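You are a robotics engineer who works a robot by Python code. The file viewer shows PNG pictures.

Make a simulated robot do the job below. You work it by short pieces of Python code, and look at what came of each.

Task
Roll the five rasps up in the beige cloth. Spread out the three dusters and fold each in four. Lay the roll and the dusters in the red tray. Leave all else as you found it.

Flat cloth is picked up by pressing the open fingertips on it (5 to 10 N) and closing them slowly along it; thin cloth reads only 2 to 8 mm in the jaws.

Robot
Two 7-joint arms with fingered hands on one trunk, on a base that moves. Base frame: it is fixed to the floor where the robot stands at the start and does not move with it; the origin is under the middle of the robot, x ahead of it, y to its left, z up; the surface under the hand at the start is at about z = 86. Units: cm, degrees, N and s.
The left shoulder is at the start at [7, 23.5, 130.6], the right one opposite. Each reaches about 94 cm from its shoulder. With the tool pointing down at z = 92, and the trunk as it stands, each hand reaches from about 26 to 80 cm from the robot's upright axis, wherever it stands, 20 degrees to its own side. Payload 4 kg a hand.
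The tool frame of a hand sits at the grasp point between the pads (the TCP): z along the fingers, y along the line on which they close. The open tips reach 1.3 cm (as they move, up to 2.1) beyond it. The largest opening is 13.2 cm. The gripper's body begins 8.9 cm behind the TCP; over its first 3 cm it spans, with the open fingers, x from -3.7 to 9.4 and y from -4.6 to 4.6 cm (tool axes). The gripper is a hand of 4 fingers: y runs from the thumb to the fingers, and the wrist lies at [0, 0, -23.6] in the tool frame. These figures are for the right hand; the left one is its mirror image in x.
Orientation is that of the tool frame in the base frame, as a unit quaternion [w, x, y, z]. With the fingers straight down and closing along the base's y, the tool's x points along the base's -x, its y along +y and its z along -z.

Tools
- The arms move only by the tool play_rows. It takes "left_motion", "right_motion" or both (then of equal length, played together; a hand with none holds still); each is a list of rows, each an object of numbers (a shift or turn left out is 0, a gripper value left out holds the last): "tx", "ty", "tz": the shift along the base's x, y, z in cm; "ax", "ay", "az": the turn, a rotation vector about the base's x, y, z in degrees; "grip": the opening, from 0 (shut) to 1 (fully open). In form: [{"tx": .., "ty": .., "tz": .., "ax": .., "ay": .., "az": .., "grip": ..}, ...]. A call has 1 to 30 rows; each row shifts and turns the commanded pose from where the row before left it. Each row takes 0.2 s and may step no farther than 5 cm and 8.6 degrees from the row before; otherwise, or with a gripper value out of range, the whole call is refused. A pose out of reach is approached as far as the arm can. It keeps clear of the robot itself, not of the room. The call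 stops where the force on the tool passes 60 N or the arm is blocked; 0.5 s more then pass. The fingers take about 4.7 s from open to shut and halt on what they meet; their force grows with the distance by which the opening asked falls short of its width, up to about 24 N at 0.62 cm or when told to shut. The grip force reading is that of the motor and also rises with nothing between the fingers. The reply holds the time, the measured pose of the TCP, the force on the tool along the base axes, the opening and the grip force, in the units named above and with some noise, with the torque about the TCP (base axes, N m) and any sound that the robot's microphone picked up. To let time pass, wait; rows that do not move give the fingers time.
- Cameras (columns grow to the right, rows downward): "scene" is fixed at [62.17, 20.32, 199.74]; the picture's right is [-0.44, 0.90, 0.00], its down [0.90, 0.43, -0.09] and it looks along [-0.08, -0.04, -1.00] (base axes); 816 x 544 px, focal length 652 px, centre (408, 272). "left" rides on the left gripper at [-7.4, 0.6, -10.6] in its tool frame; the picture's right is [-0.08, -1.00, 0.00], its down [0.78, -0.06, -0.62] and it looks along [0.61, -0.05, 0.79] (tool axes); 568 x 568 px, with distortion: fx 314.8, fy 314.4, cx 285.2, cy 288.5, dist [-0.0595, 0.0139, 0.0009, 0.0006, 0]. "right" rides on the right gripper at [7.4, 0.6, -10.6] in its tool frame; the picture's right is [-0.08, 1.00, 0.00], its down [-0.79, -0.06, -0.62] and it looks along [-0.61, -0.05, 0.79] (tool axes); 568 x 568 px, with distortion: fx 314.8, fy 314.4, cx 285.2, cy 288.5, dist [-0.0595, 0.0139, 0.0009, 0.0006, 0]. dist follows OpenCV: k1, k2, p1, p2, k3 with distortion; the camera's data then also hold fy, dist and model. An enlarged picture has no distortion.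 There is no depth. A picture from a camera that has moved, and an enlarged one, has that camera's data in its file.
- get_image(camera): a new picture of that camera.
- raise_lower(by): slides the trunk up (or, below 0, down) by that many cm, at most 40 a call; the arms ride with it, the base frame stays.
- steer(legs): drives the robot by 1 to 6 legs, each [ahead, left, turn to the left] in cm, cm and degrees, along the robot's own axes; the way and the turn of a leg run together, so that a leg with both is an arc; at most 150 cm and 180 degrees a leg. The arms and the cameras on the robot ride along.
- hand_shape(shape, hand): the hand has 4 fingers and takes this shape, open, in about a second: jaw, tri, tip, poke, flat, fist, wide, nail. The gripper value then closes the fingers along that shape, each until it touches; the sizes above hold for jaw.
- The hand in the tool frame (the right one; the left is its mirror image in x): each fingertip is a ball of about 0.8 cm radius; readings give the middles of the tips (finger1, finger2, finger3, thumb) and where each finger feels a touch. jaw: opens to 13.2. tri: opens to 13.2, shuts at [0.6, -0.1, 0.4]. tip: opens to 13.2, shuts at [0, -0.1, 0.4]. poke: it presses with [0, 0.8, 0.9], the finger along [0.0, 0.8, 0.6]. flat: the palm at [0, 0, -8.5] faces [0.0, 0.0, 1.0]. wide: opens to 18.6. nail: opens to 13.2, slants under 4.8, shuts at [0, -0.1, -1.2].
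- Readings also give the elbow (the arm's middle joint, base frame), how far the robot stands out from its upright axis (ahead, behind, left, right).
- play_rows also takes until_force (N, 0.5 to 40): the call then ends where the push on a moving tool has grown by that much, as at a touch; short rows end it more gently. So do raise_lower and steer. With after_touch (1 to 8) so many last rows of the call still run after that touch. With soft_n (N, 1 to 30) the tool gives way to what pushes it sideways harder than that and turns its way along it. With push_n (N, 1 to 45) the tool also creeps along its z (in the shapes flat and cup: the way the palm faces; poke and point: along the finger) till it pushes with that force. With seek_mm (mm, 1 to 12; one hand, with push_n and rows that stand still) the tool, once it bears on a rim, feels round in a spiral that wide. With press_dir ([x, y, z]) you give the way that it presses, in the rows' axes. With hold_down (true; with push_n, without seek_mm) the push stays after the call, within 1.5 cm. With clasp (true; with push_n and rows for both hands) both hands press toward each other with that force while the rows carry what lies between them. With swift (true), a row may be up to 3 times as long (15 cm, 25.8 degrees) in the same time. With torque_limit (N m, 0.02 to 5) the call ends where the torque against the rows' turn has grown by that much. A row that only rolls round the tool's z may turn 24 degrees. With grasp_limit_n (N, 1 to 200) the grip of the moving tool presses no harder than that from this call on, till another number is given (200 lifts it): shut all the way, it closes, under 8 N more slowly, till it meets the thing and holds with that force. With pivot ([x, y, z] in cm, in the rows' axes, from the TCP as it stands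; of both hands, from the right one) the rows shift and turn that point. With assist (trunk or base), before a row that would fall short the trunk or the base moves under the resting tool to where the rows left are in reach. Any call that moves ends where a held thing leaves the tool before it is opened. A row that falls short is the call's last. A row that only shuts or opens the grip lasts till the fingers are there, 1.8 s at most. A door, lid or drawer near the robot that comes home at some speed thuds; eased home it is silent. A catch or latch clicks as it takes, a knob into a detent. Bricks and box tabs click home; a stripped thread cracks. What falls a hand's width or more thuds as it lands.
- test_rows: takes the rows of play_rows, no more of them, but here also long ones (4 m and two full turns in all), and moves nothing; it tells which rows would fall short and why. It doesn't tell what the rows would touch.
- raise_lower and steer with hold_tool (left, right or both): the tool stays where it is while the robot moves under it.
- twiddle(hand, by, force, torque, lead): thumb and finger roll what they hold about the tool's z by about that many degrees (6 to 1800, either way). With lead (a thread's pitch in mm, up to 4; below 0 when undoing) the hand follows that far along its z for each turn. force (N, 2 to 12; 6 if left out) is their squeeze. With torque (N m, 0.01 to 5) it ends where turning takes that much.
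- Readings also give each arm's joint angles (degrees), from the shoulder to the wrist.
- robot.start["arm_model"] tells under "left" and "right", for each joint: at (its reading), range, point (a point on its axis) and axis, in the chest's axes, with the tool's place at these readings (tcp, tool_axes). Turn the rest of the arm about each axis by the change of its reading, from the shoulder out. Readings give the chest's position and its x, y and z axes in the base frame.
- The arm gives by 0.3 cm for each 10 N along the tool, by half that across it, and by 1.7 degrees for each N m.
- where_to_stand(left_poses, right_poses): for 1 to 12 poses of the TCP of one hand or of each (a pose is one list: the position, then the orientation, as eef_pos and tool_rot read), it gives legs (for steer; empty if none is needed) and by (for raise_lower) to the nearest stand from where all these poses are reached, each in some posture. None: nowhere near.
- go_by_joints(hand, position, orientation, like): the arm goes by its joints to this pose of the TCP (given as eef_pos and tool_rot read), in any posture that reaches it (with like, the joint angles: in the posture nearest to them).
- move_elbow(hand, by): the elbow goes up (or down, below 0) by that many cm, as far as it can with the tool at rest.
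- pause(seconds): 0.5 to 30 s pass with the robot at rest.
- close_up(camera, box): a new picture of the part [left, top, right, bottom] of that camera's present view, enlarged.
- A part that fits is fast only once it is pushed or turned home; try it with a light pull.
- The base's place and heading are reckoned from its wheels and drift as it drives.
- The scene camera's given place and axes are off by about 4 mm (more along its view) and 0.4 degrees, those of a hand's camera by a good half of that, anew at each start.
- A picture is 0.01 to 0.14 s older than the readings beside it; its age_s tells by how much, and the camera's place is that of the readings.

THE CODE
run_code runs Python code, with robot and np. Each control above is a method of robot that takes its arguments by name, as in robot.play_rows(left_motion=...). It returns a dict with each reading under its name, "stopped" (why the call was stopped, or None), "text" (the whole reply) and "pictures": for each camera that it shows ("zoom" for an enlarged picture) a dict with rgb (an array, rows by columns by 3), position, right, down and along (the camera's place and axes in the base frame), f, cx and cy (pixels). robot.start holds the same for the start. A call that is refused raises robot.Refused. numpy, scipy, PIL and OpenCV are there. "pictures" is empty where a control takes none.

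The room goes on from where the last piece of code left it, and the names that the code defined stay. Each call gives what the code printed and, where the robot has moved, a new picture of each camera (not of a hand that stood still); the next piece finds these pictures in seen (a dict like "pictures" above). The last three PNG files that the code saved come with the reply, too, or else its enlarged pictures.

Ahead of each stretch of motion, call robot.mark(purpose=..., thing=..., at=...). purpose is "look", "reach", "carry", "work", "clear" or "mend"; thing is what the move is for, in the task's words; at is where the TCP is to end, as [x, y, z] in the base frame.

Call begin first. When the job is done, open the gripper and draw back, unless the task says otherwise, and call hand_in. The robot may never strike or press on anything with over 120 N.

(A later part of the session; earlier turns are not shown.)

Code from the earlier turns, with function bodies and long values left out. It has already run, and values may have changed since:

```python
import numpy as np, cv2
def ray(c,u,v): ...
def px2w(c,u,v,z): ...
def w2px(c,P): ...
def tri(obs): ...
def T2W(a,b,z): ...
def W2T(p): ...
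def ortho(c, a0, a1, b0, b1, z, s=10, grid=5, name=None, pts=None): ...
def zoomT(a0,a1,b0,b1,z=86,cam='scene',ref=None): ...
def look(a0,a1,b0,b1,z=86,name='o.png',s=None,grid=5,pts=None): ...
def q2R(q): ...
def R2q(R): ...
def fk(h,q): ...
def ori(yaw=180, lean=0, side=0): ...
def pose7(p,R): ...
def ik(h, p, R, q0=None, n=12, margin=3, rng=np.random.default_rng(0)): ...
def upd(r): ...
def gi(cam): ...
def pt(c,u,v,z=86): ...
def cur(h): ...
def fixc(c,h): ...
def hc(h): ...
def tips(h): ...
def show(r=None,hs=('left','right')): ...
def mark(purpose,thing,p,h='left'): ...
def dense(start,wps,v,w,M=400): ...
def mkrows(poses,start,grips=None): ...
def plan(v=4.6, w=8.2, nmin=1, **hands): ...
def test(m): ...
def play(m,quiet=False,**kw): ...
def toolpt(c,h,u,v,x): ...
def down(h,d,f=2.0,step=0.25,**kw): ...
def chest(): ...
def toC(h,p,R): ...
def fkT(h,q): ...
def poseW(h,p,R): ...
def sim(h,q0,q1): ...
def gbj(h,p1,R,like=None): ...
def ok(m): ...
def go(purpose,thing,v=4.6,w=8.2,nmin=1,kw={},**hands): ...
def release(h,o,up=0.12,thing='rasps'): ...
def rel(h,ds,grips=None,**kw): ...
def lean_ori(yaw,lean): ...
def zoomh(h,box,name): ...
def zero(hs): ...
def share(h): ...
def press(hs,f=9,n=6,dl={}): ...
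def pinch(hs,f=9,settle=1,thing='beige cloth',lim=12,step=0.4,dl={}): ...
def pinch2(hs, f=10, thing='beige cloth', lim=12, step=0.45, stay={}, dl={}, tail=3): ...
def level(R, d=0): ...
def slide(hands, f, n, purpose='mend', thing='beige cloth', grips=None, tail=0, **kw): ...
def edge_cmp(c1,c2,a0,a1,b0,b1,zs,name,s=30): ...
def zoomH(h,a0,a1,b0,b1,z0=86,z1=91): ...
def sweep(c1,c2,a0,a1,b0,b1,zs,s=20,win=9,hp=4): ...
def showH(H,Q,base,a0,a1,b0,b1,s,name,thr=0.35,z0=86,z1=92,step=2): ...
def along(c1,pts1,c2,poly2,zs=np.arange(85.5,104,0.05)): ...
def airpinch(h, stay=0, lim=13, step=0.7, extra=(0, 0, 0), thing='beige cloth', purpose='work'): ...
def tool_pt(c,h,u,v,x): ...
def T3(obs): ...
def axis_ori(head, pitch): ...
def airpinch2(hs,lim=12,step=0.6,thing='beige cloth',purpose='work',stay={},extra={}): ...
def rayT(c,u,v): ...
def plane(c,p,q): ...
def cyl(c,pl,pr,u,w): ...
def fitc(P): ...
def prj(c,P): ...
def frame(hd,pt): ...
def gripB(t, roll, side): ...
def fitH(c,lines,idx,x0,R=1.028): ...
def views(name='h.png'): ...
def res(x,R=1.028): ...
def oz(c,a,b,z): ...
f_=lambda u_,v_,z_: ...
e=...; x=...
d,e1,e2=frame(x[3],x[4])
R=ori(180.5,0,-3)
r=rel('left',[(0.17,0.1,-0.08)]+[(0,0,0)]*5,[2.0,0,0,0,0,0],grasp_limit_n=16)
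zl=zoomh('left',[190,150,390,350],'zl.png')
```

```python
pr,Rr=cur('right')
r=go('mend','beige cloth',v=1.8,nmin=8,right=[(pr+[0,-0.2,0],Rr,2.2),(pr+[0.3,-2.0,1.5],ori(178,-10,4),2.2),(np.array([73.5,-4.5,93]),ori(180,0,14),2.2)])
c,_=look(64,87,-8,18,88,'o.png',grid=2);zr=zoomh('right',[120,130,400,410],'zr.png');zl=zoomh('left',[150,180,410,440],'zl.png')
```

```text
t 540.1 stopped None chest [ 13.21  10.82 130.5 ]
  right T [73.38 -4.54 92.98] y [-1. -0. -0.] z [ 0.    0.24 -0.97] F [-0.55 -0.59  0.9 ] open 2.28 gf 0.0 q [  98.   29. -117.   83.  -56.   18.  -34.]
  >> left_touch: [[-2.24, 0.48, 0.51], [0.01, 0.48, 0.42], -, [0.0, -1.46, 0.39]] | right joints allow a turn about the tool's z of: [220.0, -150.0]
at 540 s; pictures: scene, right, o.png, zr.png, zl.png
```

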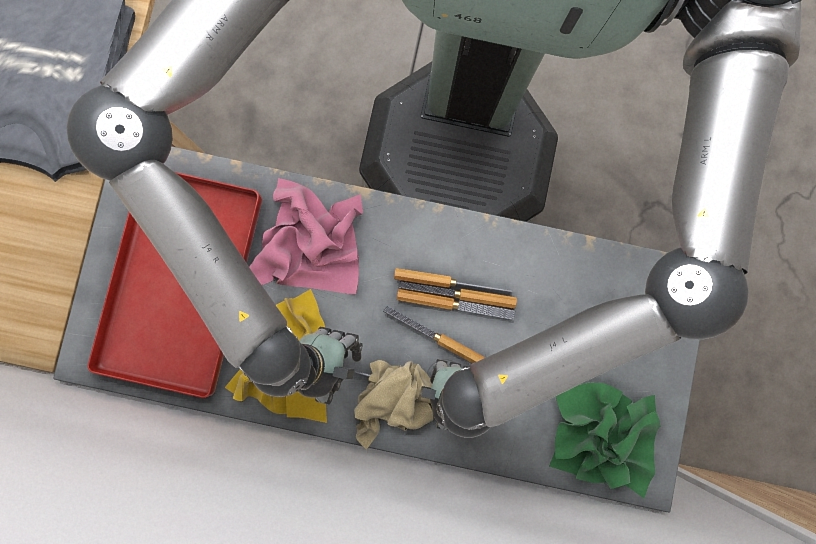

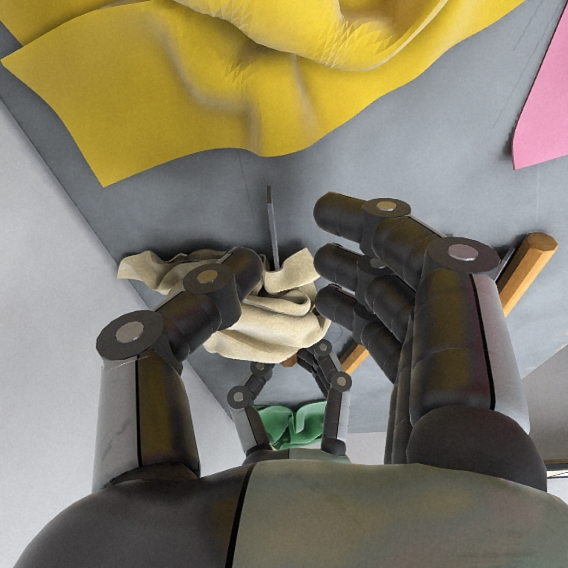

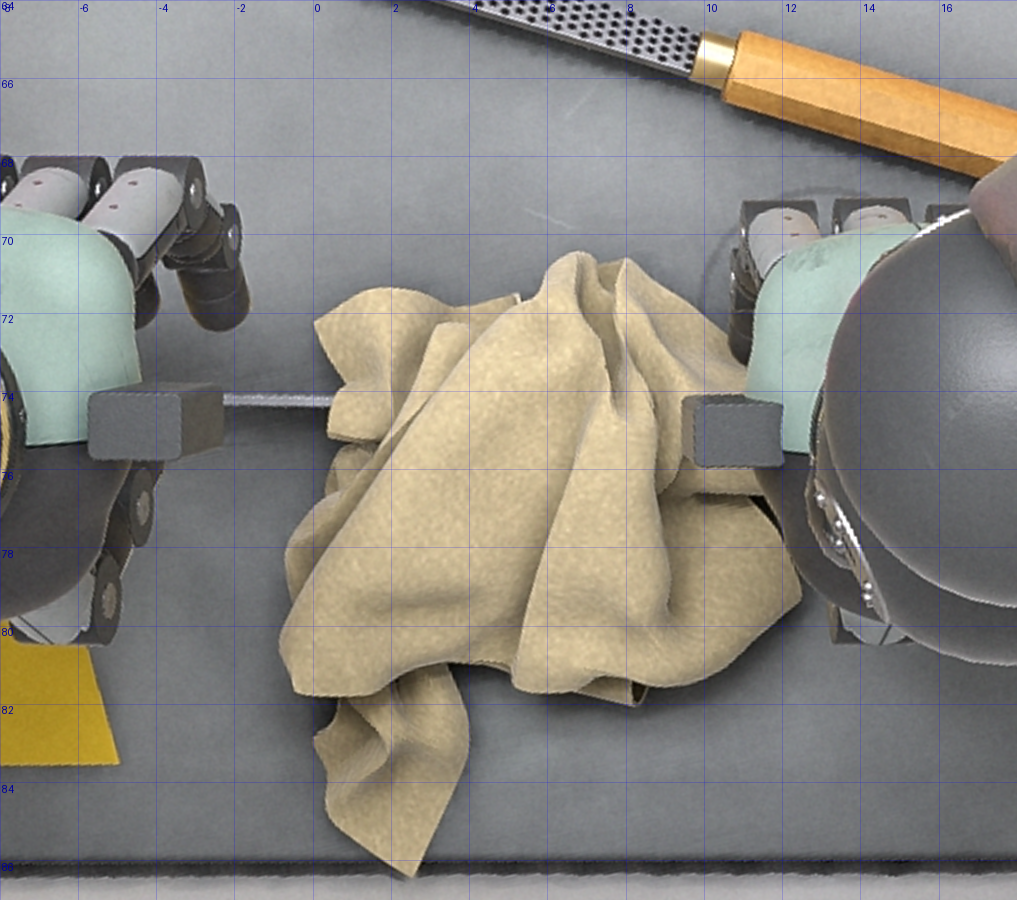

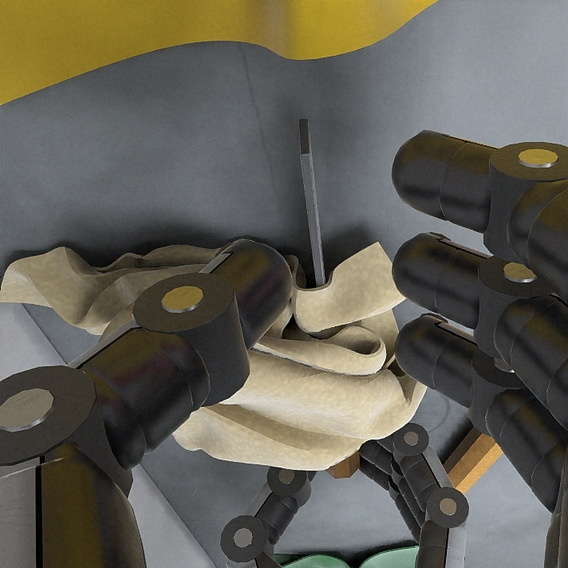

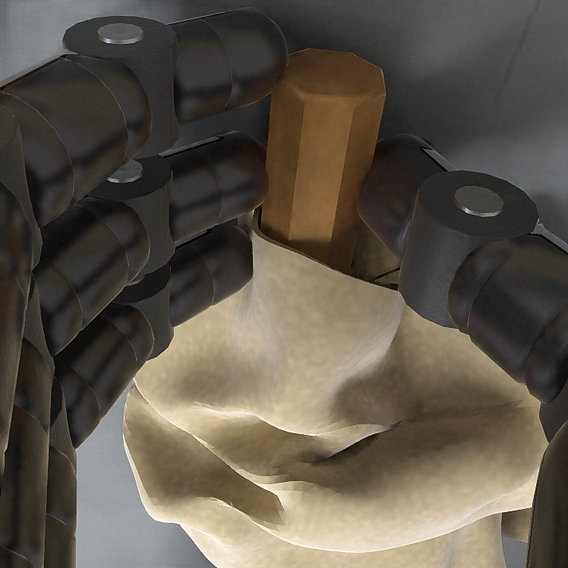

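```python
R=ori(180,-9,13);o_=5.6
tt=lambda P,R=R,o_=o_:np.array(P,float)-R@np.array([0,-(o_/2+0.95),0.33])
print(tt([77.3,1.6,87.3]))
r=go('mend','beige cloth',v=1.6,nmin=9,right=[(tt([77.3,-3.2,91.2]),R,o_),(tt([77.3,-0.5,90.2]),R,o_),(tt([77.3,1.5,89.8]),R,o_)])
r=down('right',2.8,f=5,step=0.35)
print(np.round(tips('right'),2));l_,r_=views()
```

```text
[73.65  1.46 88.2 ]
t 542.2 stopped None chest [ 13.23  10.91 130.51]
  right T [73.79  1.43 90.7 ] y [-0.99 -0.01  0.16] z [-0.16  0.22 -0.96] F [-0.89 -0.71  0.8 ] open 5.53 gf 0.1 q [  94.   14. -118.   64.  -61.   30.  -35.]
  >> left_touch: [[-2.25, 0.54, 0.54], [0.08, 0.52, 0.43], -, [-0.02, -1.45, 0.35]] | right joints allow a turn about the tool's z of: [220.0, -160.0]
t 544.6 stopped stopped in row 8 (right hand): the force on the tool changed by as much as was asked; the commanded pose now lies on the row's line, as far along as the tool got chest [ 13.18  10.89 130.51]
  right T [73.8   1.43 88.33] y [-0.99 -0.01  0.15] z [-0.15  0.23 -0.96] F [-0.84 -0.93  3.  ] open 5.59 gf 0.1 q [  92.   13. -119.   62.  -60.   29.  -36.]
  >> left_touch: [[-2.23, 0.48, 0.51], [0.06, 0.54, 0.46], -, [-0.03, -1.38, 0.38]] | right joints allow a turn about the tool's z of: [220.0, -160.0] | stopped in row 8 (right hand): the force on the tool changed by as much as was asked; the commanded pose now lies on the row's line, as far along as the tool got
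[[70.1  -0.74 87.87]
 [70.2   1.55 88.48]
 [70.19  3.76 88.94]
 [77.38  1.48 87.5 ]]
at 545 s; pictures: scene, right, h.png
```

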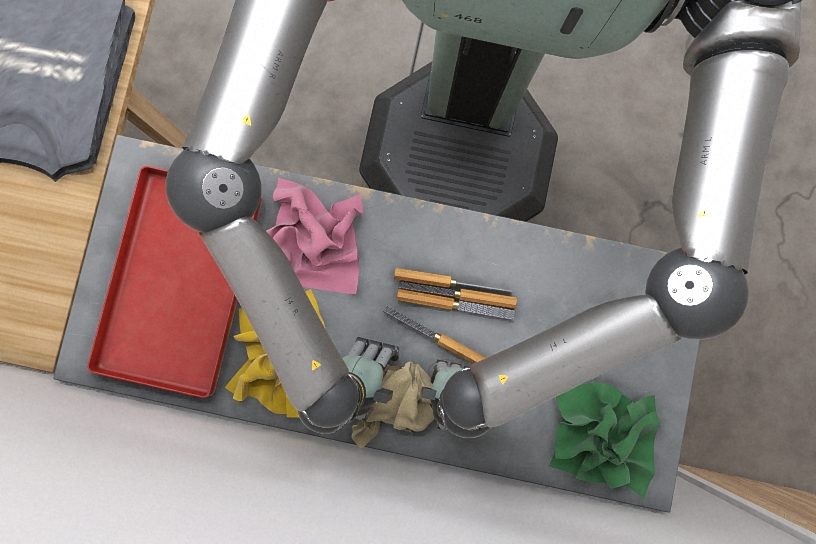

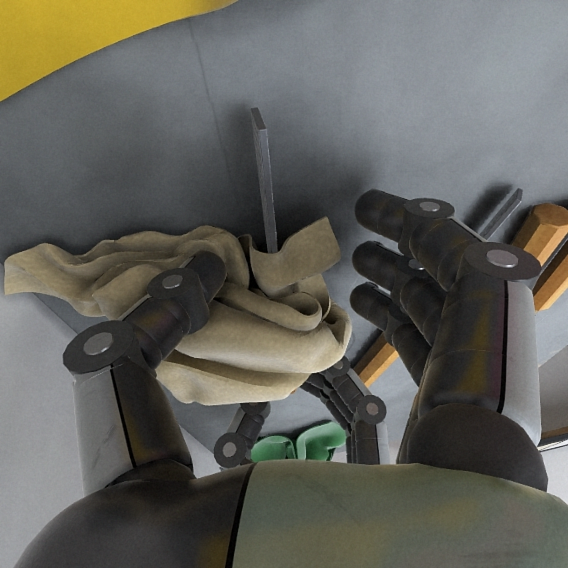

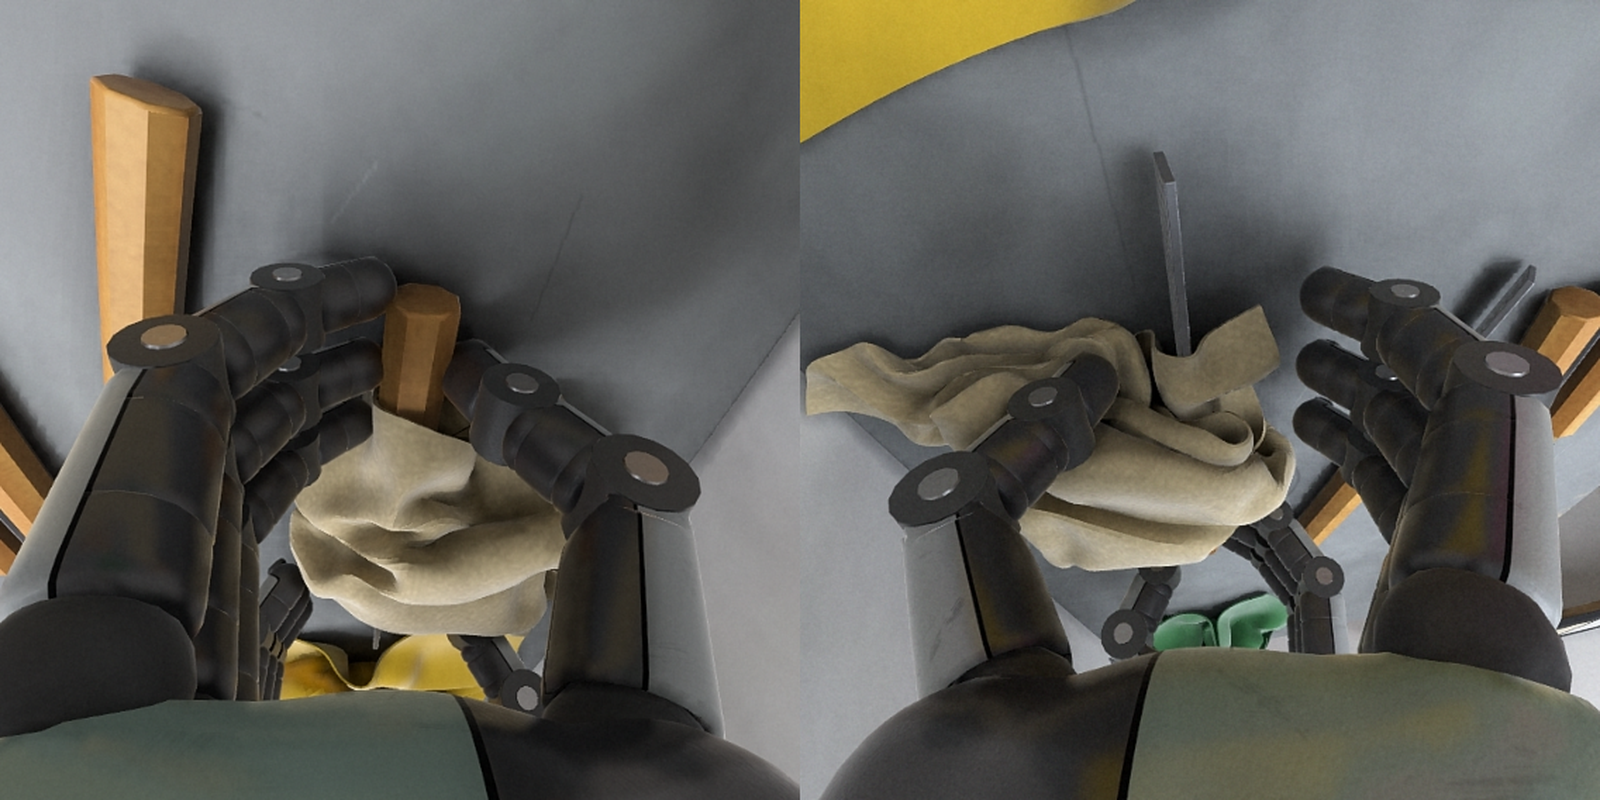

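```python
mark('mend','beige cloth',cur('right')[0],'right')
r=upd(robot.play_rows(right_motion=[{'tz':0}]*5,push_n=14,press_dir=[0,0,-1],hold_down=True));show(r,['right'])
mark('mend','rasp stuck in the cloth',cur('left')[0]+[0,7,0.2],'left')
r=rel('left',[(0,0.4,0.1),(0,0.5,0.1)]+[(0,0.5,0)]*12,until_force=6);show(r)
look(62,87,-8,30,88,'o.png');l_,r_=views()
```

```text
t 545.8 stopped None chest [ 13.07  10.9  130.5 ]
  right T [73.93  1.46 88.14] y [-0.99 -0.01  0.14] z [-0.14  0.23 -0.96] F [-1.18 -1.05 13.6 ] open 5.51 gf 0.1 q [  91.   13. -118.   62.  -59.   28.  -36.]
  >> left_mean force: [-0.17, -0.01, 0.18] | left_touch: [[-2.18, 0.48, 0.47], [0.01, 0.51, 0.44], -, [0.0, -1.43, 0.48]] | right_mean force: [-0.81, -1.37, 10.27] | right_still pressing with: 14 | right joints allow a turn about the tool's z of: [230.0, -160.0]
t 549.1 stopped None chest [ 13.07  10.93 130.5 ]
  left T [74.07 20.39 87.71] y [-1.   -0.01  0.  ] z [-0.   -0.05 -1.  ] F [-0.11 -4.29 -0.7 ] open 1.43 gf 16.0 q [  95.   14. -122.   73.  -58.   14.  -29.]
  >> left_touch: [[-2.22, 0.62, 0.52], [0.05, 0.44, 0.48], -, [0.01, -1.38, 0.46]] | right_still pressing with: 14 | left joints allow a turn about the tool's z of: [160.0, -210.0]
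t 549.1 stopped None chest [ 13.07  10.93 130.5 ]
  left T [74.07 20.39 87.71] y [-1.   -0.01  0.  ] z [-0.   -0.05 -1.  ] F [-0.11 -4.29 -0.7 ] open 1.43 gf 16.0 q [  95.   14. -122.   73.  -58.   14.  -29.]
  right T [73.93  1.76 88.19] y [-0.99 -0.02  0.14] z [-0.14  0.23 -0.96] F [-2.3   2.82 13.3 ] open 5.73 gf 0.0 q [  91.   13. -118.   62.  -59.   28.  -36.]
  >> left_touch: [[-2.22, 0.62, 0.52], [0.05, 0.44, 0.48], -, [0.01, -1.38, 0.46]] | right_still pressing with: 14 | left joints allow a turn about the tool's z of: [160.0, -210.0]
at 549 s; pictures: scene, right, left, o.png, h.png
```

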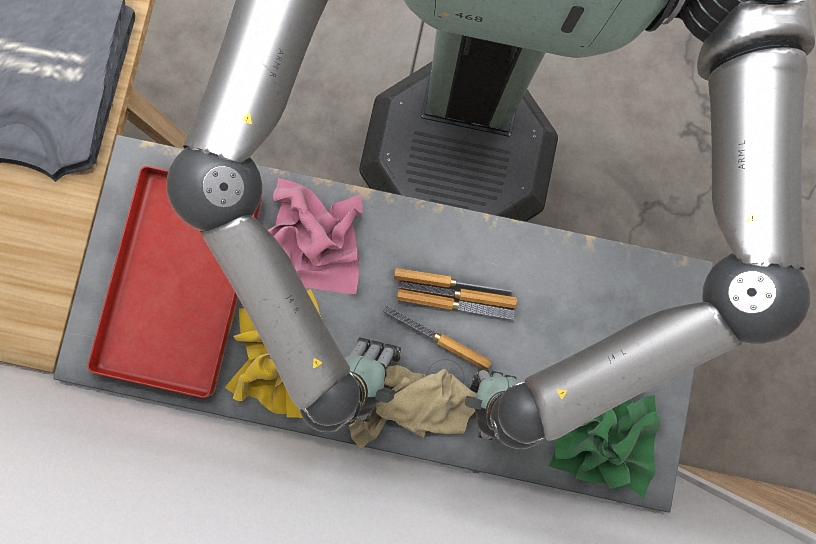

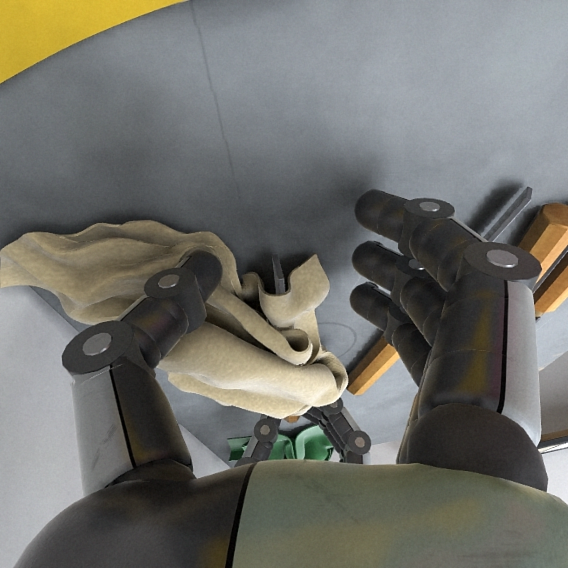

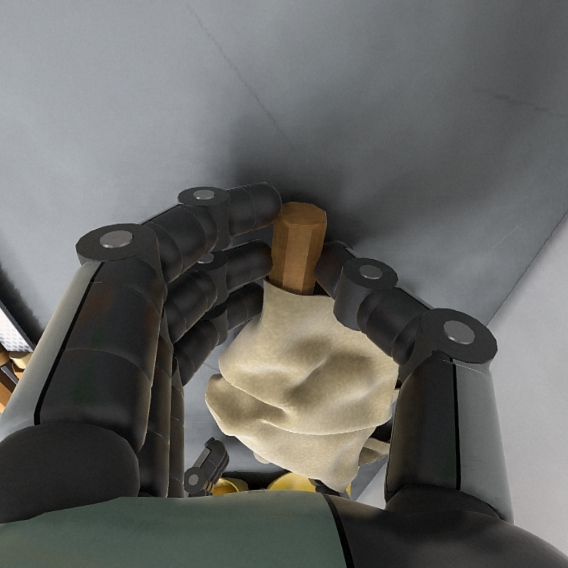

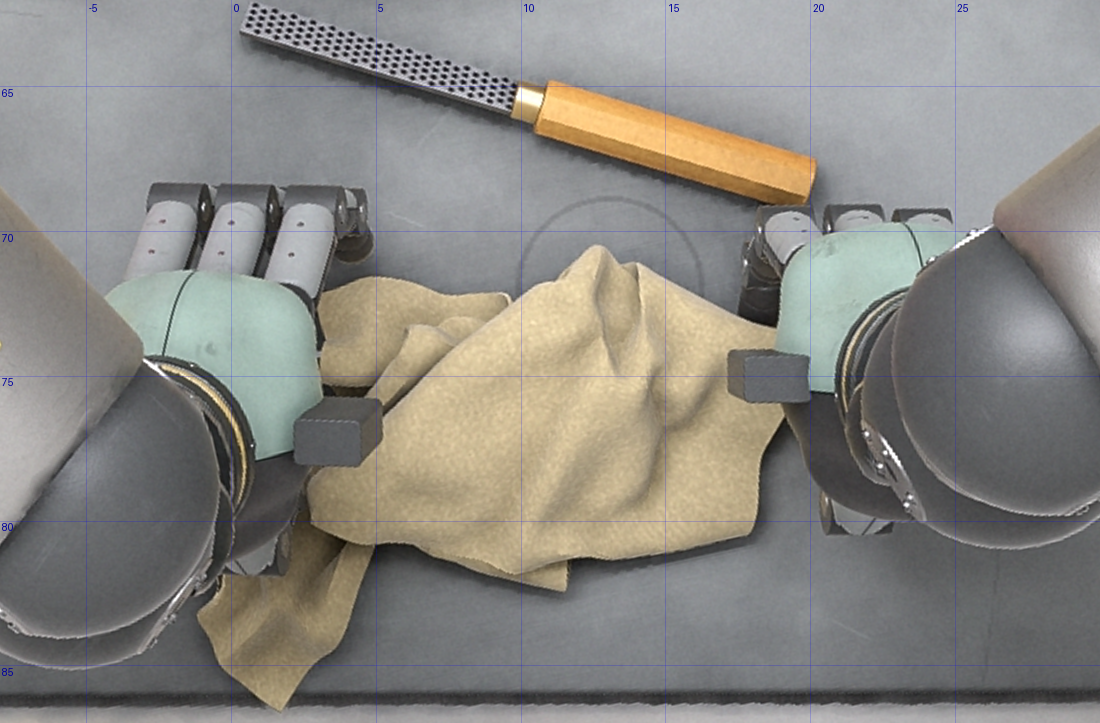

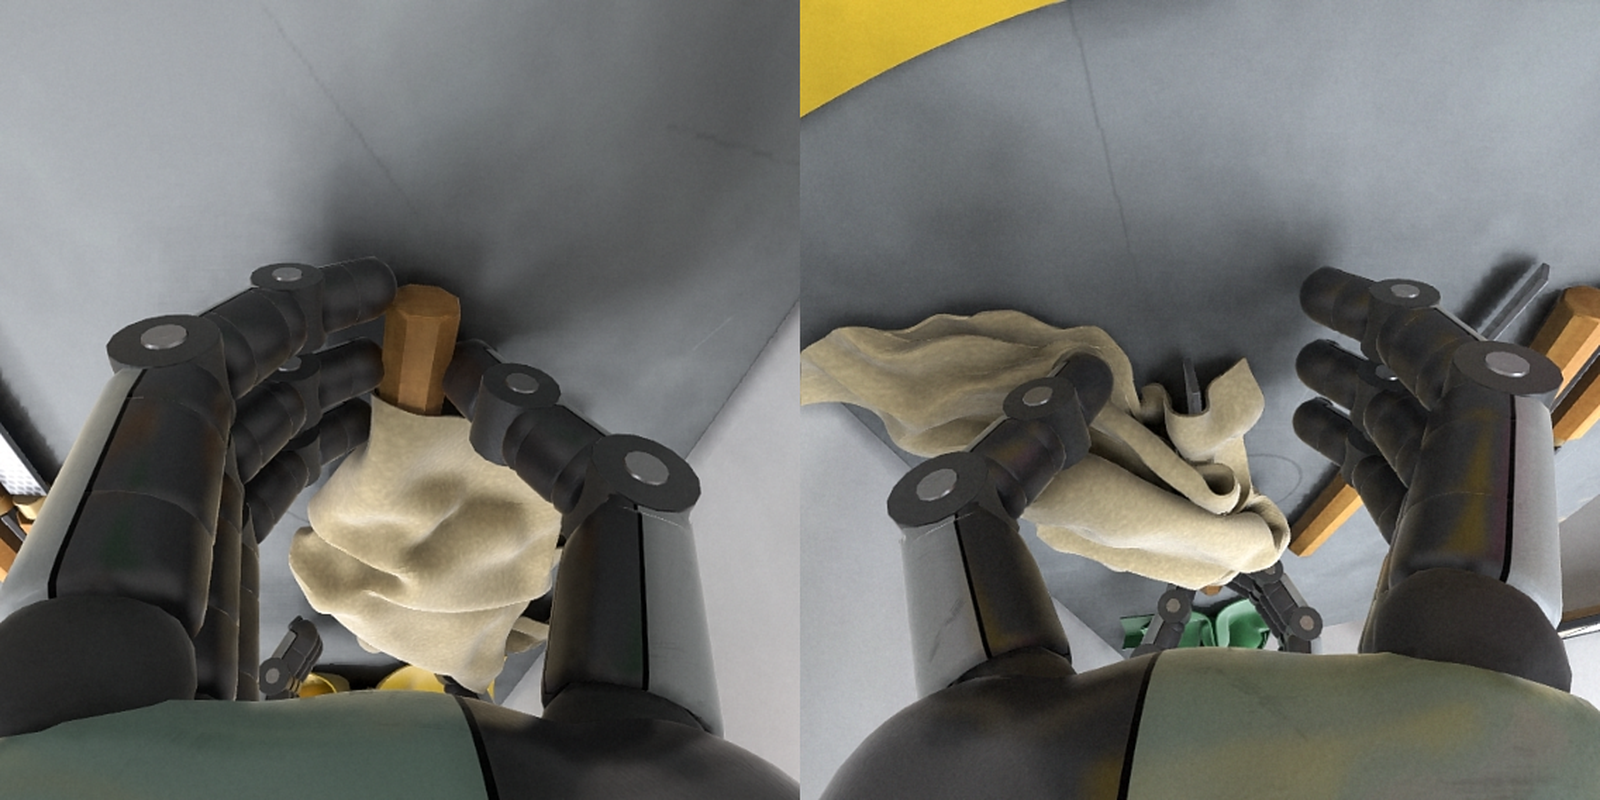

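```python
mark('mend','rasp stuck in the cloth',cur('left')[0]+[0,6,0],'left')
r=rel('left',[(0,0.5,0)]*12,until_force=5,grasp_limit_n=20);show(r)
look(62,87,-4,34,88,'o.png');l_,r_=views()
```

```text
t 550.8 stopped stopped in row 6 (left hand): the force on the tool changed by as much as was asked; the commanded pose now lies on the row's line, as far along as the tool got chest [ 13.03  10.97 130.51]
  left T [74.08 22.07 87.76] y [-1.   -0.01  0.  ] z [-0.   -0.05 -1.  ] F [-0.22 -3.45 -0.5 ] open 1.45 gf 19.5 q [  95.   16. -122.   74.  -58.   14.  -30.]
  >> left_touch: [[-2.16, 0.45, 0.47], [0.06, 0.47, 0.38], -, [-0.05, -1.41, 0.4]] | right_still pressing with: 14 | left joints allow a turn about the tool's z of: [150.0, -220.0] | stopped in row 6 (left hand): the force on the tool changed by as much as was asked; the commanded pose now lies on the row's line, as far along as the tool got
t 550.8 stopped stopped in row 6 (left hand): the force on the tool changed by as much as was asked; the commanded pose now lies on the row's line, as far along as the tool got chest [ 13.03  10.97 130.51]
  left T [74.08 22.07 87.76] y [-1.   -0.01  0.  ] z [-0.   -0.05 -1.  ] F [-0.22 -3.45 -0.5 ] open 1.45 gf 19.5 q [  95.   16. -122.   74.  -58.   14.  -30.]
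  right T [73.95  1.91 88.11] y [-0.99 -0.02  0.13] z [-0.14  0.23 -0.96] F [-0.57  4.46 14.4 ] open 5.59 gf 0.2 q [  91.   13. -118.   62.  -58.   28.  -36.]
  >> left_touch: [[-2.16, 0.45, 0.47], [0.06, 0.47, 0.38], -, [-0.05, -1.41, 0.4]] | right_still pressing with: 14 | left joints allow a turn about the tool's z of: [150.0, -220.0] | stopped in row 6 (left hand): the force on the tool changed by as much as was asked; the commanded pose now lies on the row's line, as far along as the tool got
at 551 s; pictures: scene, left, o.png, h.png
```

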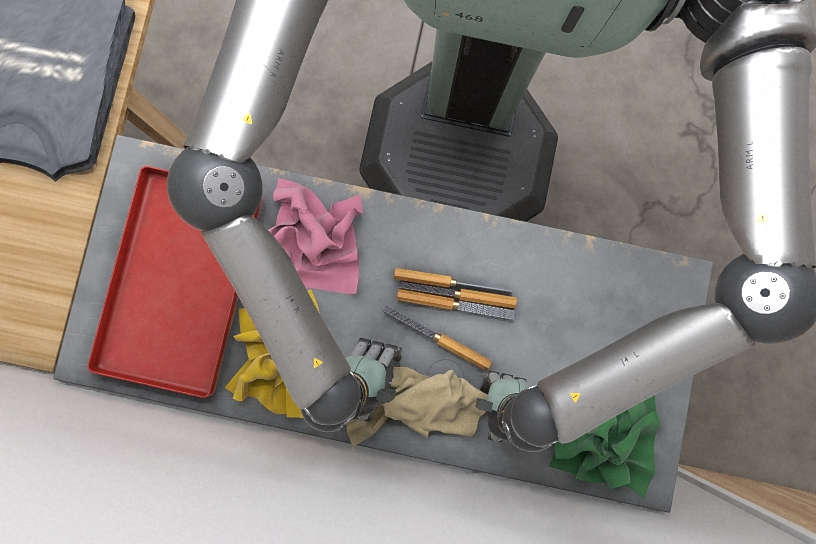

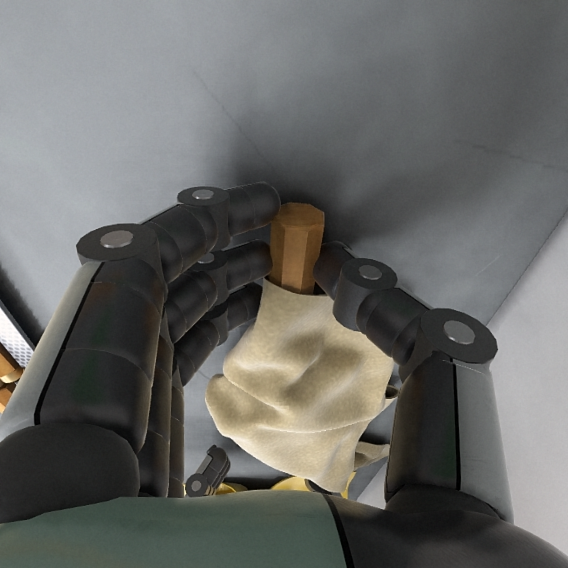

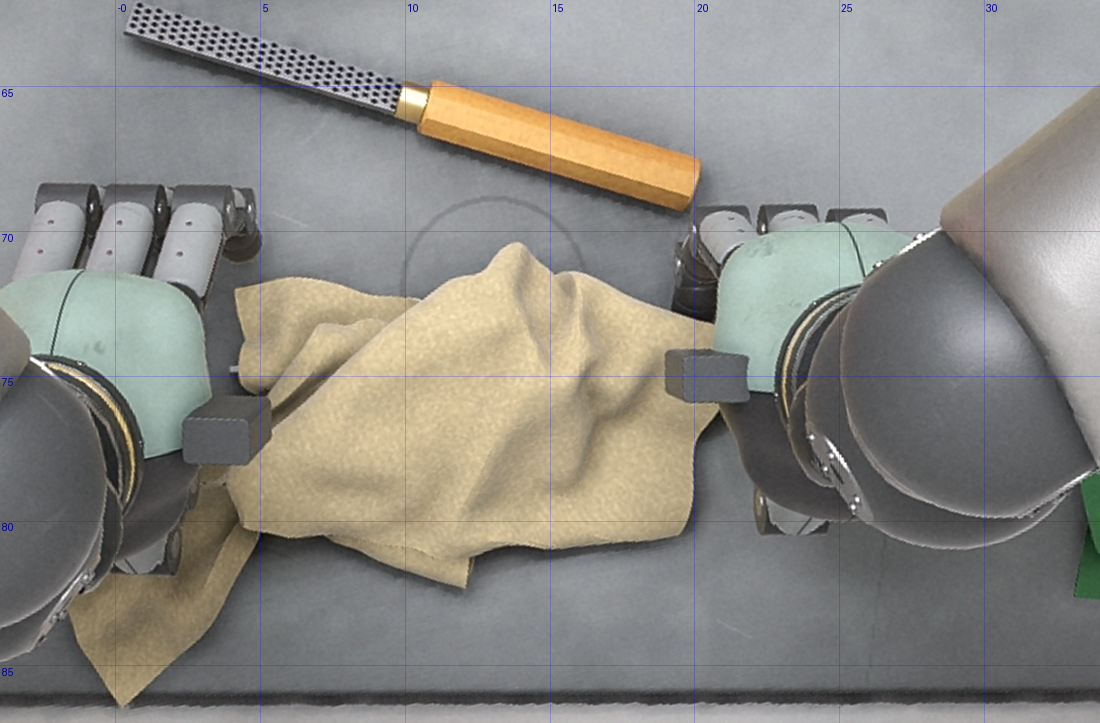

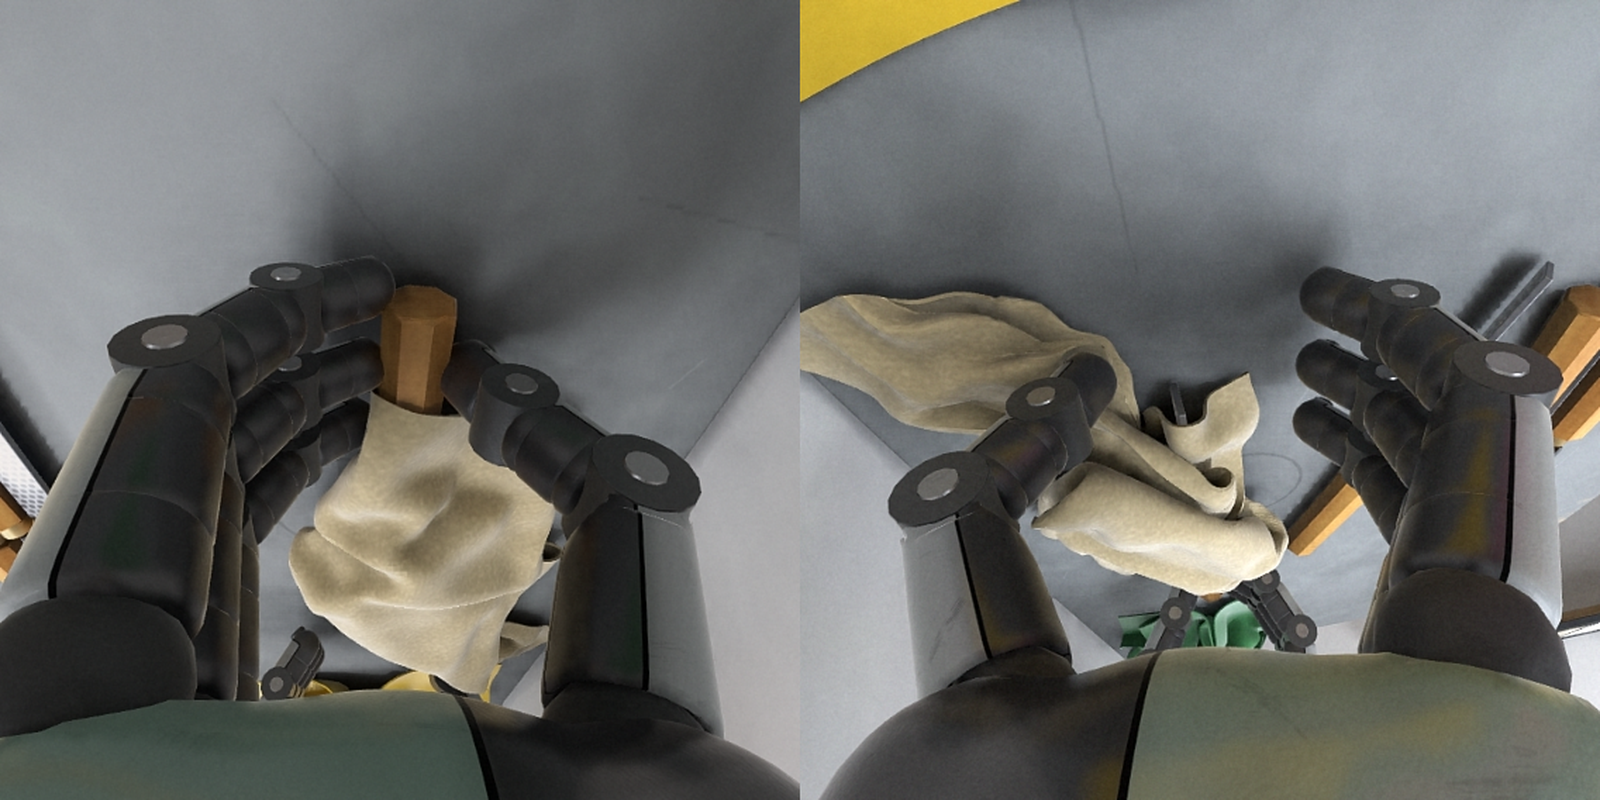

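```python
mark('mend','rasp stuck in the cloth',cur('left')[0]+[0.2,0,-0.15],'left')
r=rel('left',[(0,0,-0.15),(0.1,0,0),(0.1,0,0),(0,0,0)],[2.7]*4);show(r)
zl=zoomh('left',[190,150,390,350],'zl.png');zr=zoomh('right',[200,220,360,380],'zr.png')
```

```text
t 552.5 stopped None chest [ 13.03  11.02 130.51]
  left T [74.33 22.08 87.54] y [-1.   -0.01  0.  ] z [-0.   -0.05 -1.  ] F [-0.32 -0.03  0.1 ] open 2.79 gf 0.0 q [  94.   16. -123.   73.  -58.   14.  -30.]
  >> right_still pressing with: 14 | left joints allow a turn about the tool's z of: [150.0, -220.0]
t 552.5 stopped None chest [ 13.03  11.02 130.51]
  left T [74.33 22.08 87.54] y [-1.   -0.01  0.  ] z [-0.   -0.05 -1.  ] F [-0.32 -0.03  0.1 ] open 2.79 gf 0.0 q [  94.   16. -123.   73.  -58.   14.  -30.]
  right T [73.96  1.84 88.13] y [-0.99 -0.02  0.13] z [-0.13  0.23 -0.96] F [-0.51  3.   14.7 ] open 5.59 gf 0.0 q [  91.   13. -118.   62.  -59.   28.  -36.]
  >> right_still pressing with: 14 | left joints allow a turn about the tool's z of: [150.0, -220.0]
at 553 s; pictures: scene, left, zl.png, zr.png
```

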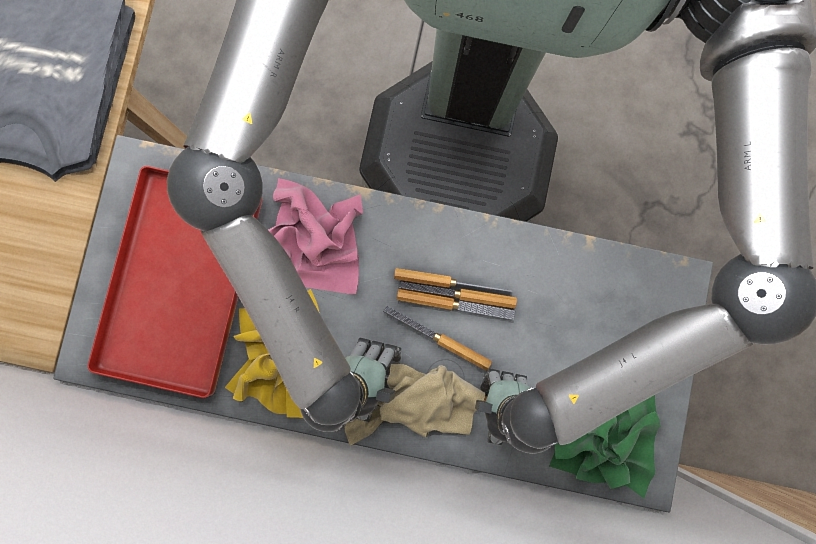

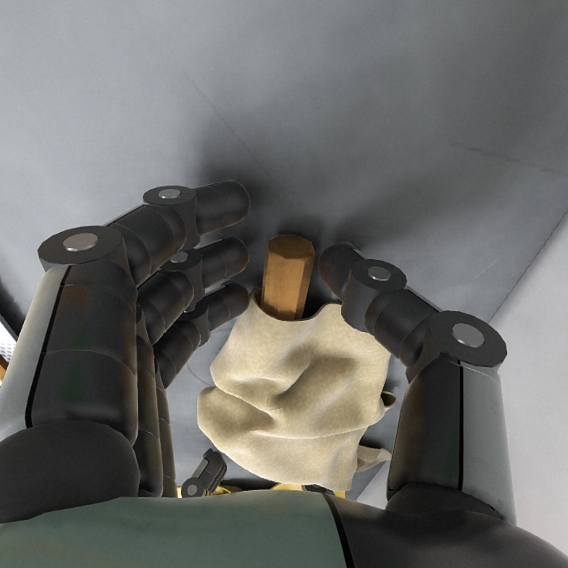

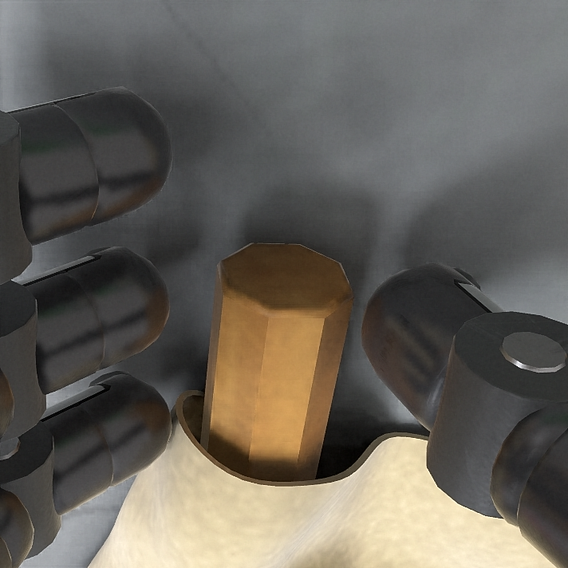

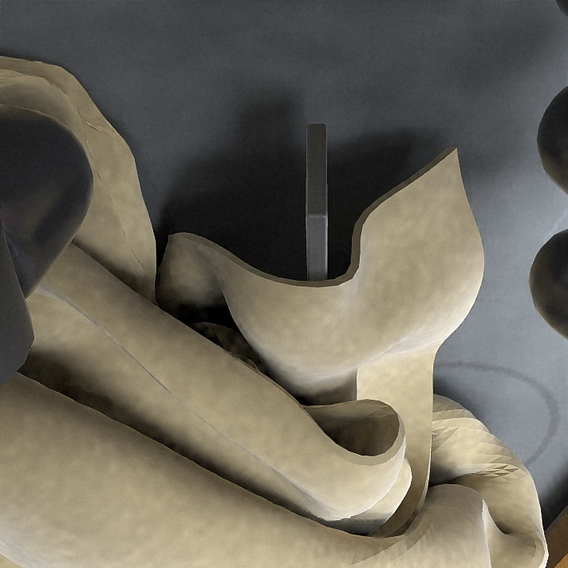

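```python
x,e=fitH(zl,[((222,297),(207,447)),((267,316),(251,478)),((325,318),(298,482)),((352,300),(317,476))],[1,0,-1,-2],[74.2,22.8,87.1,0.0,0.05,0.1])
print(np.round(x[:3],2),np.round(np.degrees(x[3:]),1),np.round(e,1))
print([np.round(W2T(px2w(zl,u_,v_,z_)),2) for u_,v_,z_ in ((283,277,87.0),(283,277,87.3),(176,400,87.0),(190,440,87.7),(290,484,88.5))]);print(np.round(tips('left'),2))
```

```text
[74.4  22.87 87.07] [-1.3  5.9 10.2] [-0.9  0.9 -0.5  2.2 -2.  -0.6 -0.2 -0.6  0.2 -0.9  1.6  0.9]
[array([74.42, 22.95, 87.  ]), array([74.4 , 23.14, 87.3 ]), array([72.92, 20.45, 87.  ]), array([73.2 , 20.25, 87.7 ]), array([74.77, 20.24, 88.5 ])]
[[72.16 24.38 86.92]
 [72.1  21.93 87.04]
 [72.19 19.69 87.21]
 [76.68 22.08 87.24]]
at 553 s; pictures: none, as the robot has not moved
```

```python
mark('mend','rasp stuck in the cloth',[74.2,22.3,87.45],'left')
r=rel('left',[(-0.1,0.22,-0.08)]+[(0,0,0)]*5,[2.0,0,0,0,0,0],grasp_limit_n=18)
zl=zoomh('left',[190,150,390,350],'zl.png')
```

```text
t 556.2 stopped None chest [ 13.02  11.01 130.51]
  left T [74.12 22.27 87.44] y [-1. -0.  0.] z [-0.   -0.05 -1.  ] F [-1.4  -0.69  0.4 ] open 1.1 gf 18.0 q [  95.   16. -123.   73.  -58.   14.  -30.]
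  >> left_mean force: [-0.92, -0.9, 0.34] | left_touch: [-, [-0.03, 0.71, 0.49], -, [0.1, -1.2, 0.4]] | right_mean force: [-1.59, 2.86, 13.37] | right_still pressing with: 14 | right_touch: [-, -, -, [-0.43, -3.0, 0.46]] | left joints allow a turn about the tool's z of: [150.0, -220.0]
at 556 s; pictures: scene, left, zl.png
```

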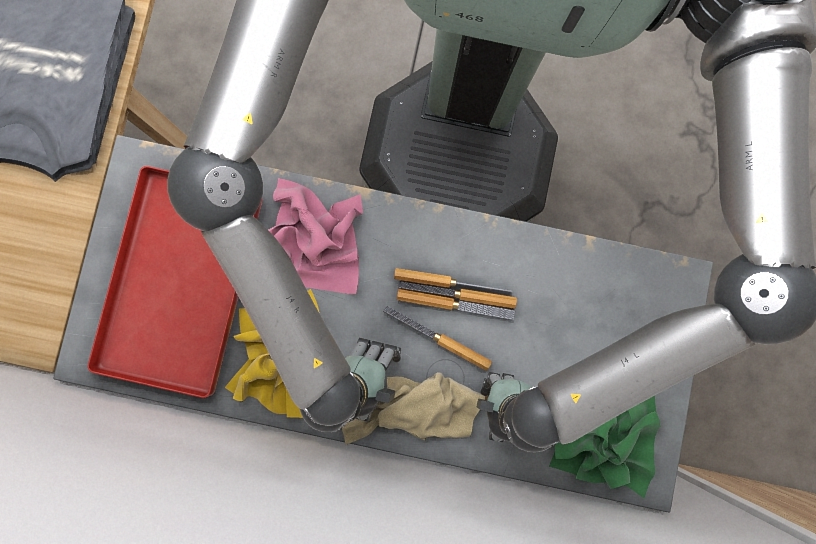

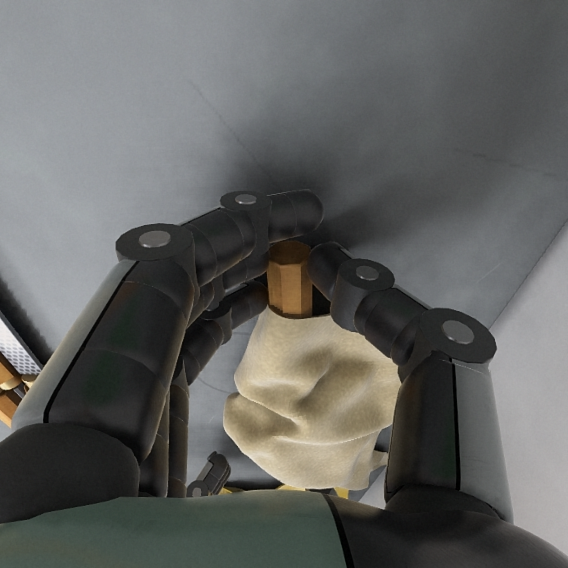

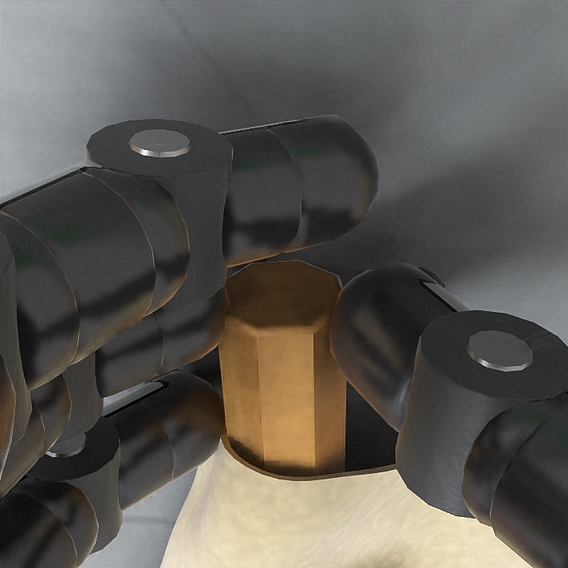

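```python
mark('mend','rasp stuck in the cloth',cur('left')[0]+[0,5,0.2],'left')
r=rel('left',[(0,0.4,0.1),(0,0.5,0.1)]+[(0,0.5,0)]*8,until_force=8);show(r)
look(62,87,-4,34,88,'o.png');l_,r_=views()
```

```text
t 558.5 stopped stopped in row 9 (left hand): the held thing left the tool; the commanded pose is now the measured one chest [ 13.02  11.03 130.51]
  left T [74.12 26.41 87.64] y [-1.   -0.01  0.  ] z [-0.   -0.05 -1.  ] F [-0.56  0.24  0.3 ] open 0.34 gf 0.0 q [  96.   21. -124.   75.  -58.   14.  -33.]
  >> right_still pressing with: 14 | left joints allow a turn about the tool's z of: [150.0, -220.0] | stopped in row 9 (left hand): the held thing left the tool; the commanded pose is now the measured one
t 558.5 stopped stopped in row 9 (left hand): the held thing left the tool; the commanded pose is now the measured one chest [ 13.02  11.03 130.51]
  left T [74.12 26.41 87.64] y [-1.   -0.01  0.  ] z [-0.   -0.05 -1.  ] F [-0.56  0.24  0.3 ] open 0.34 gf 0.0 q [  96.   21. -124.   75.  -58.   14.  -33.]
  right T [73.99  1.82 88.14] y [-0.99 -0.02  0.13] z [-0.13  0.23 -0.96] F [-0.84  1.64 14.1 ] open 5.58 gf 0.1 q [  91.   13. -118.   62.  -59.   28.  -36.]
  >> right_still pressing with: 14 | left joints allow a turn about the tool's z of: [150.0, -220.0] | stopped in row 9 (left hand): the held thing left the tool; the commanded pose is now the measured one
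at 559 s; pictures: scene, left, o.png, h.png
```

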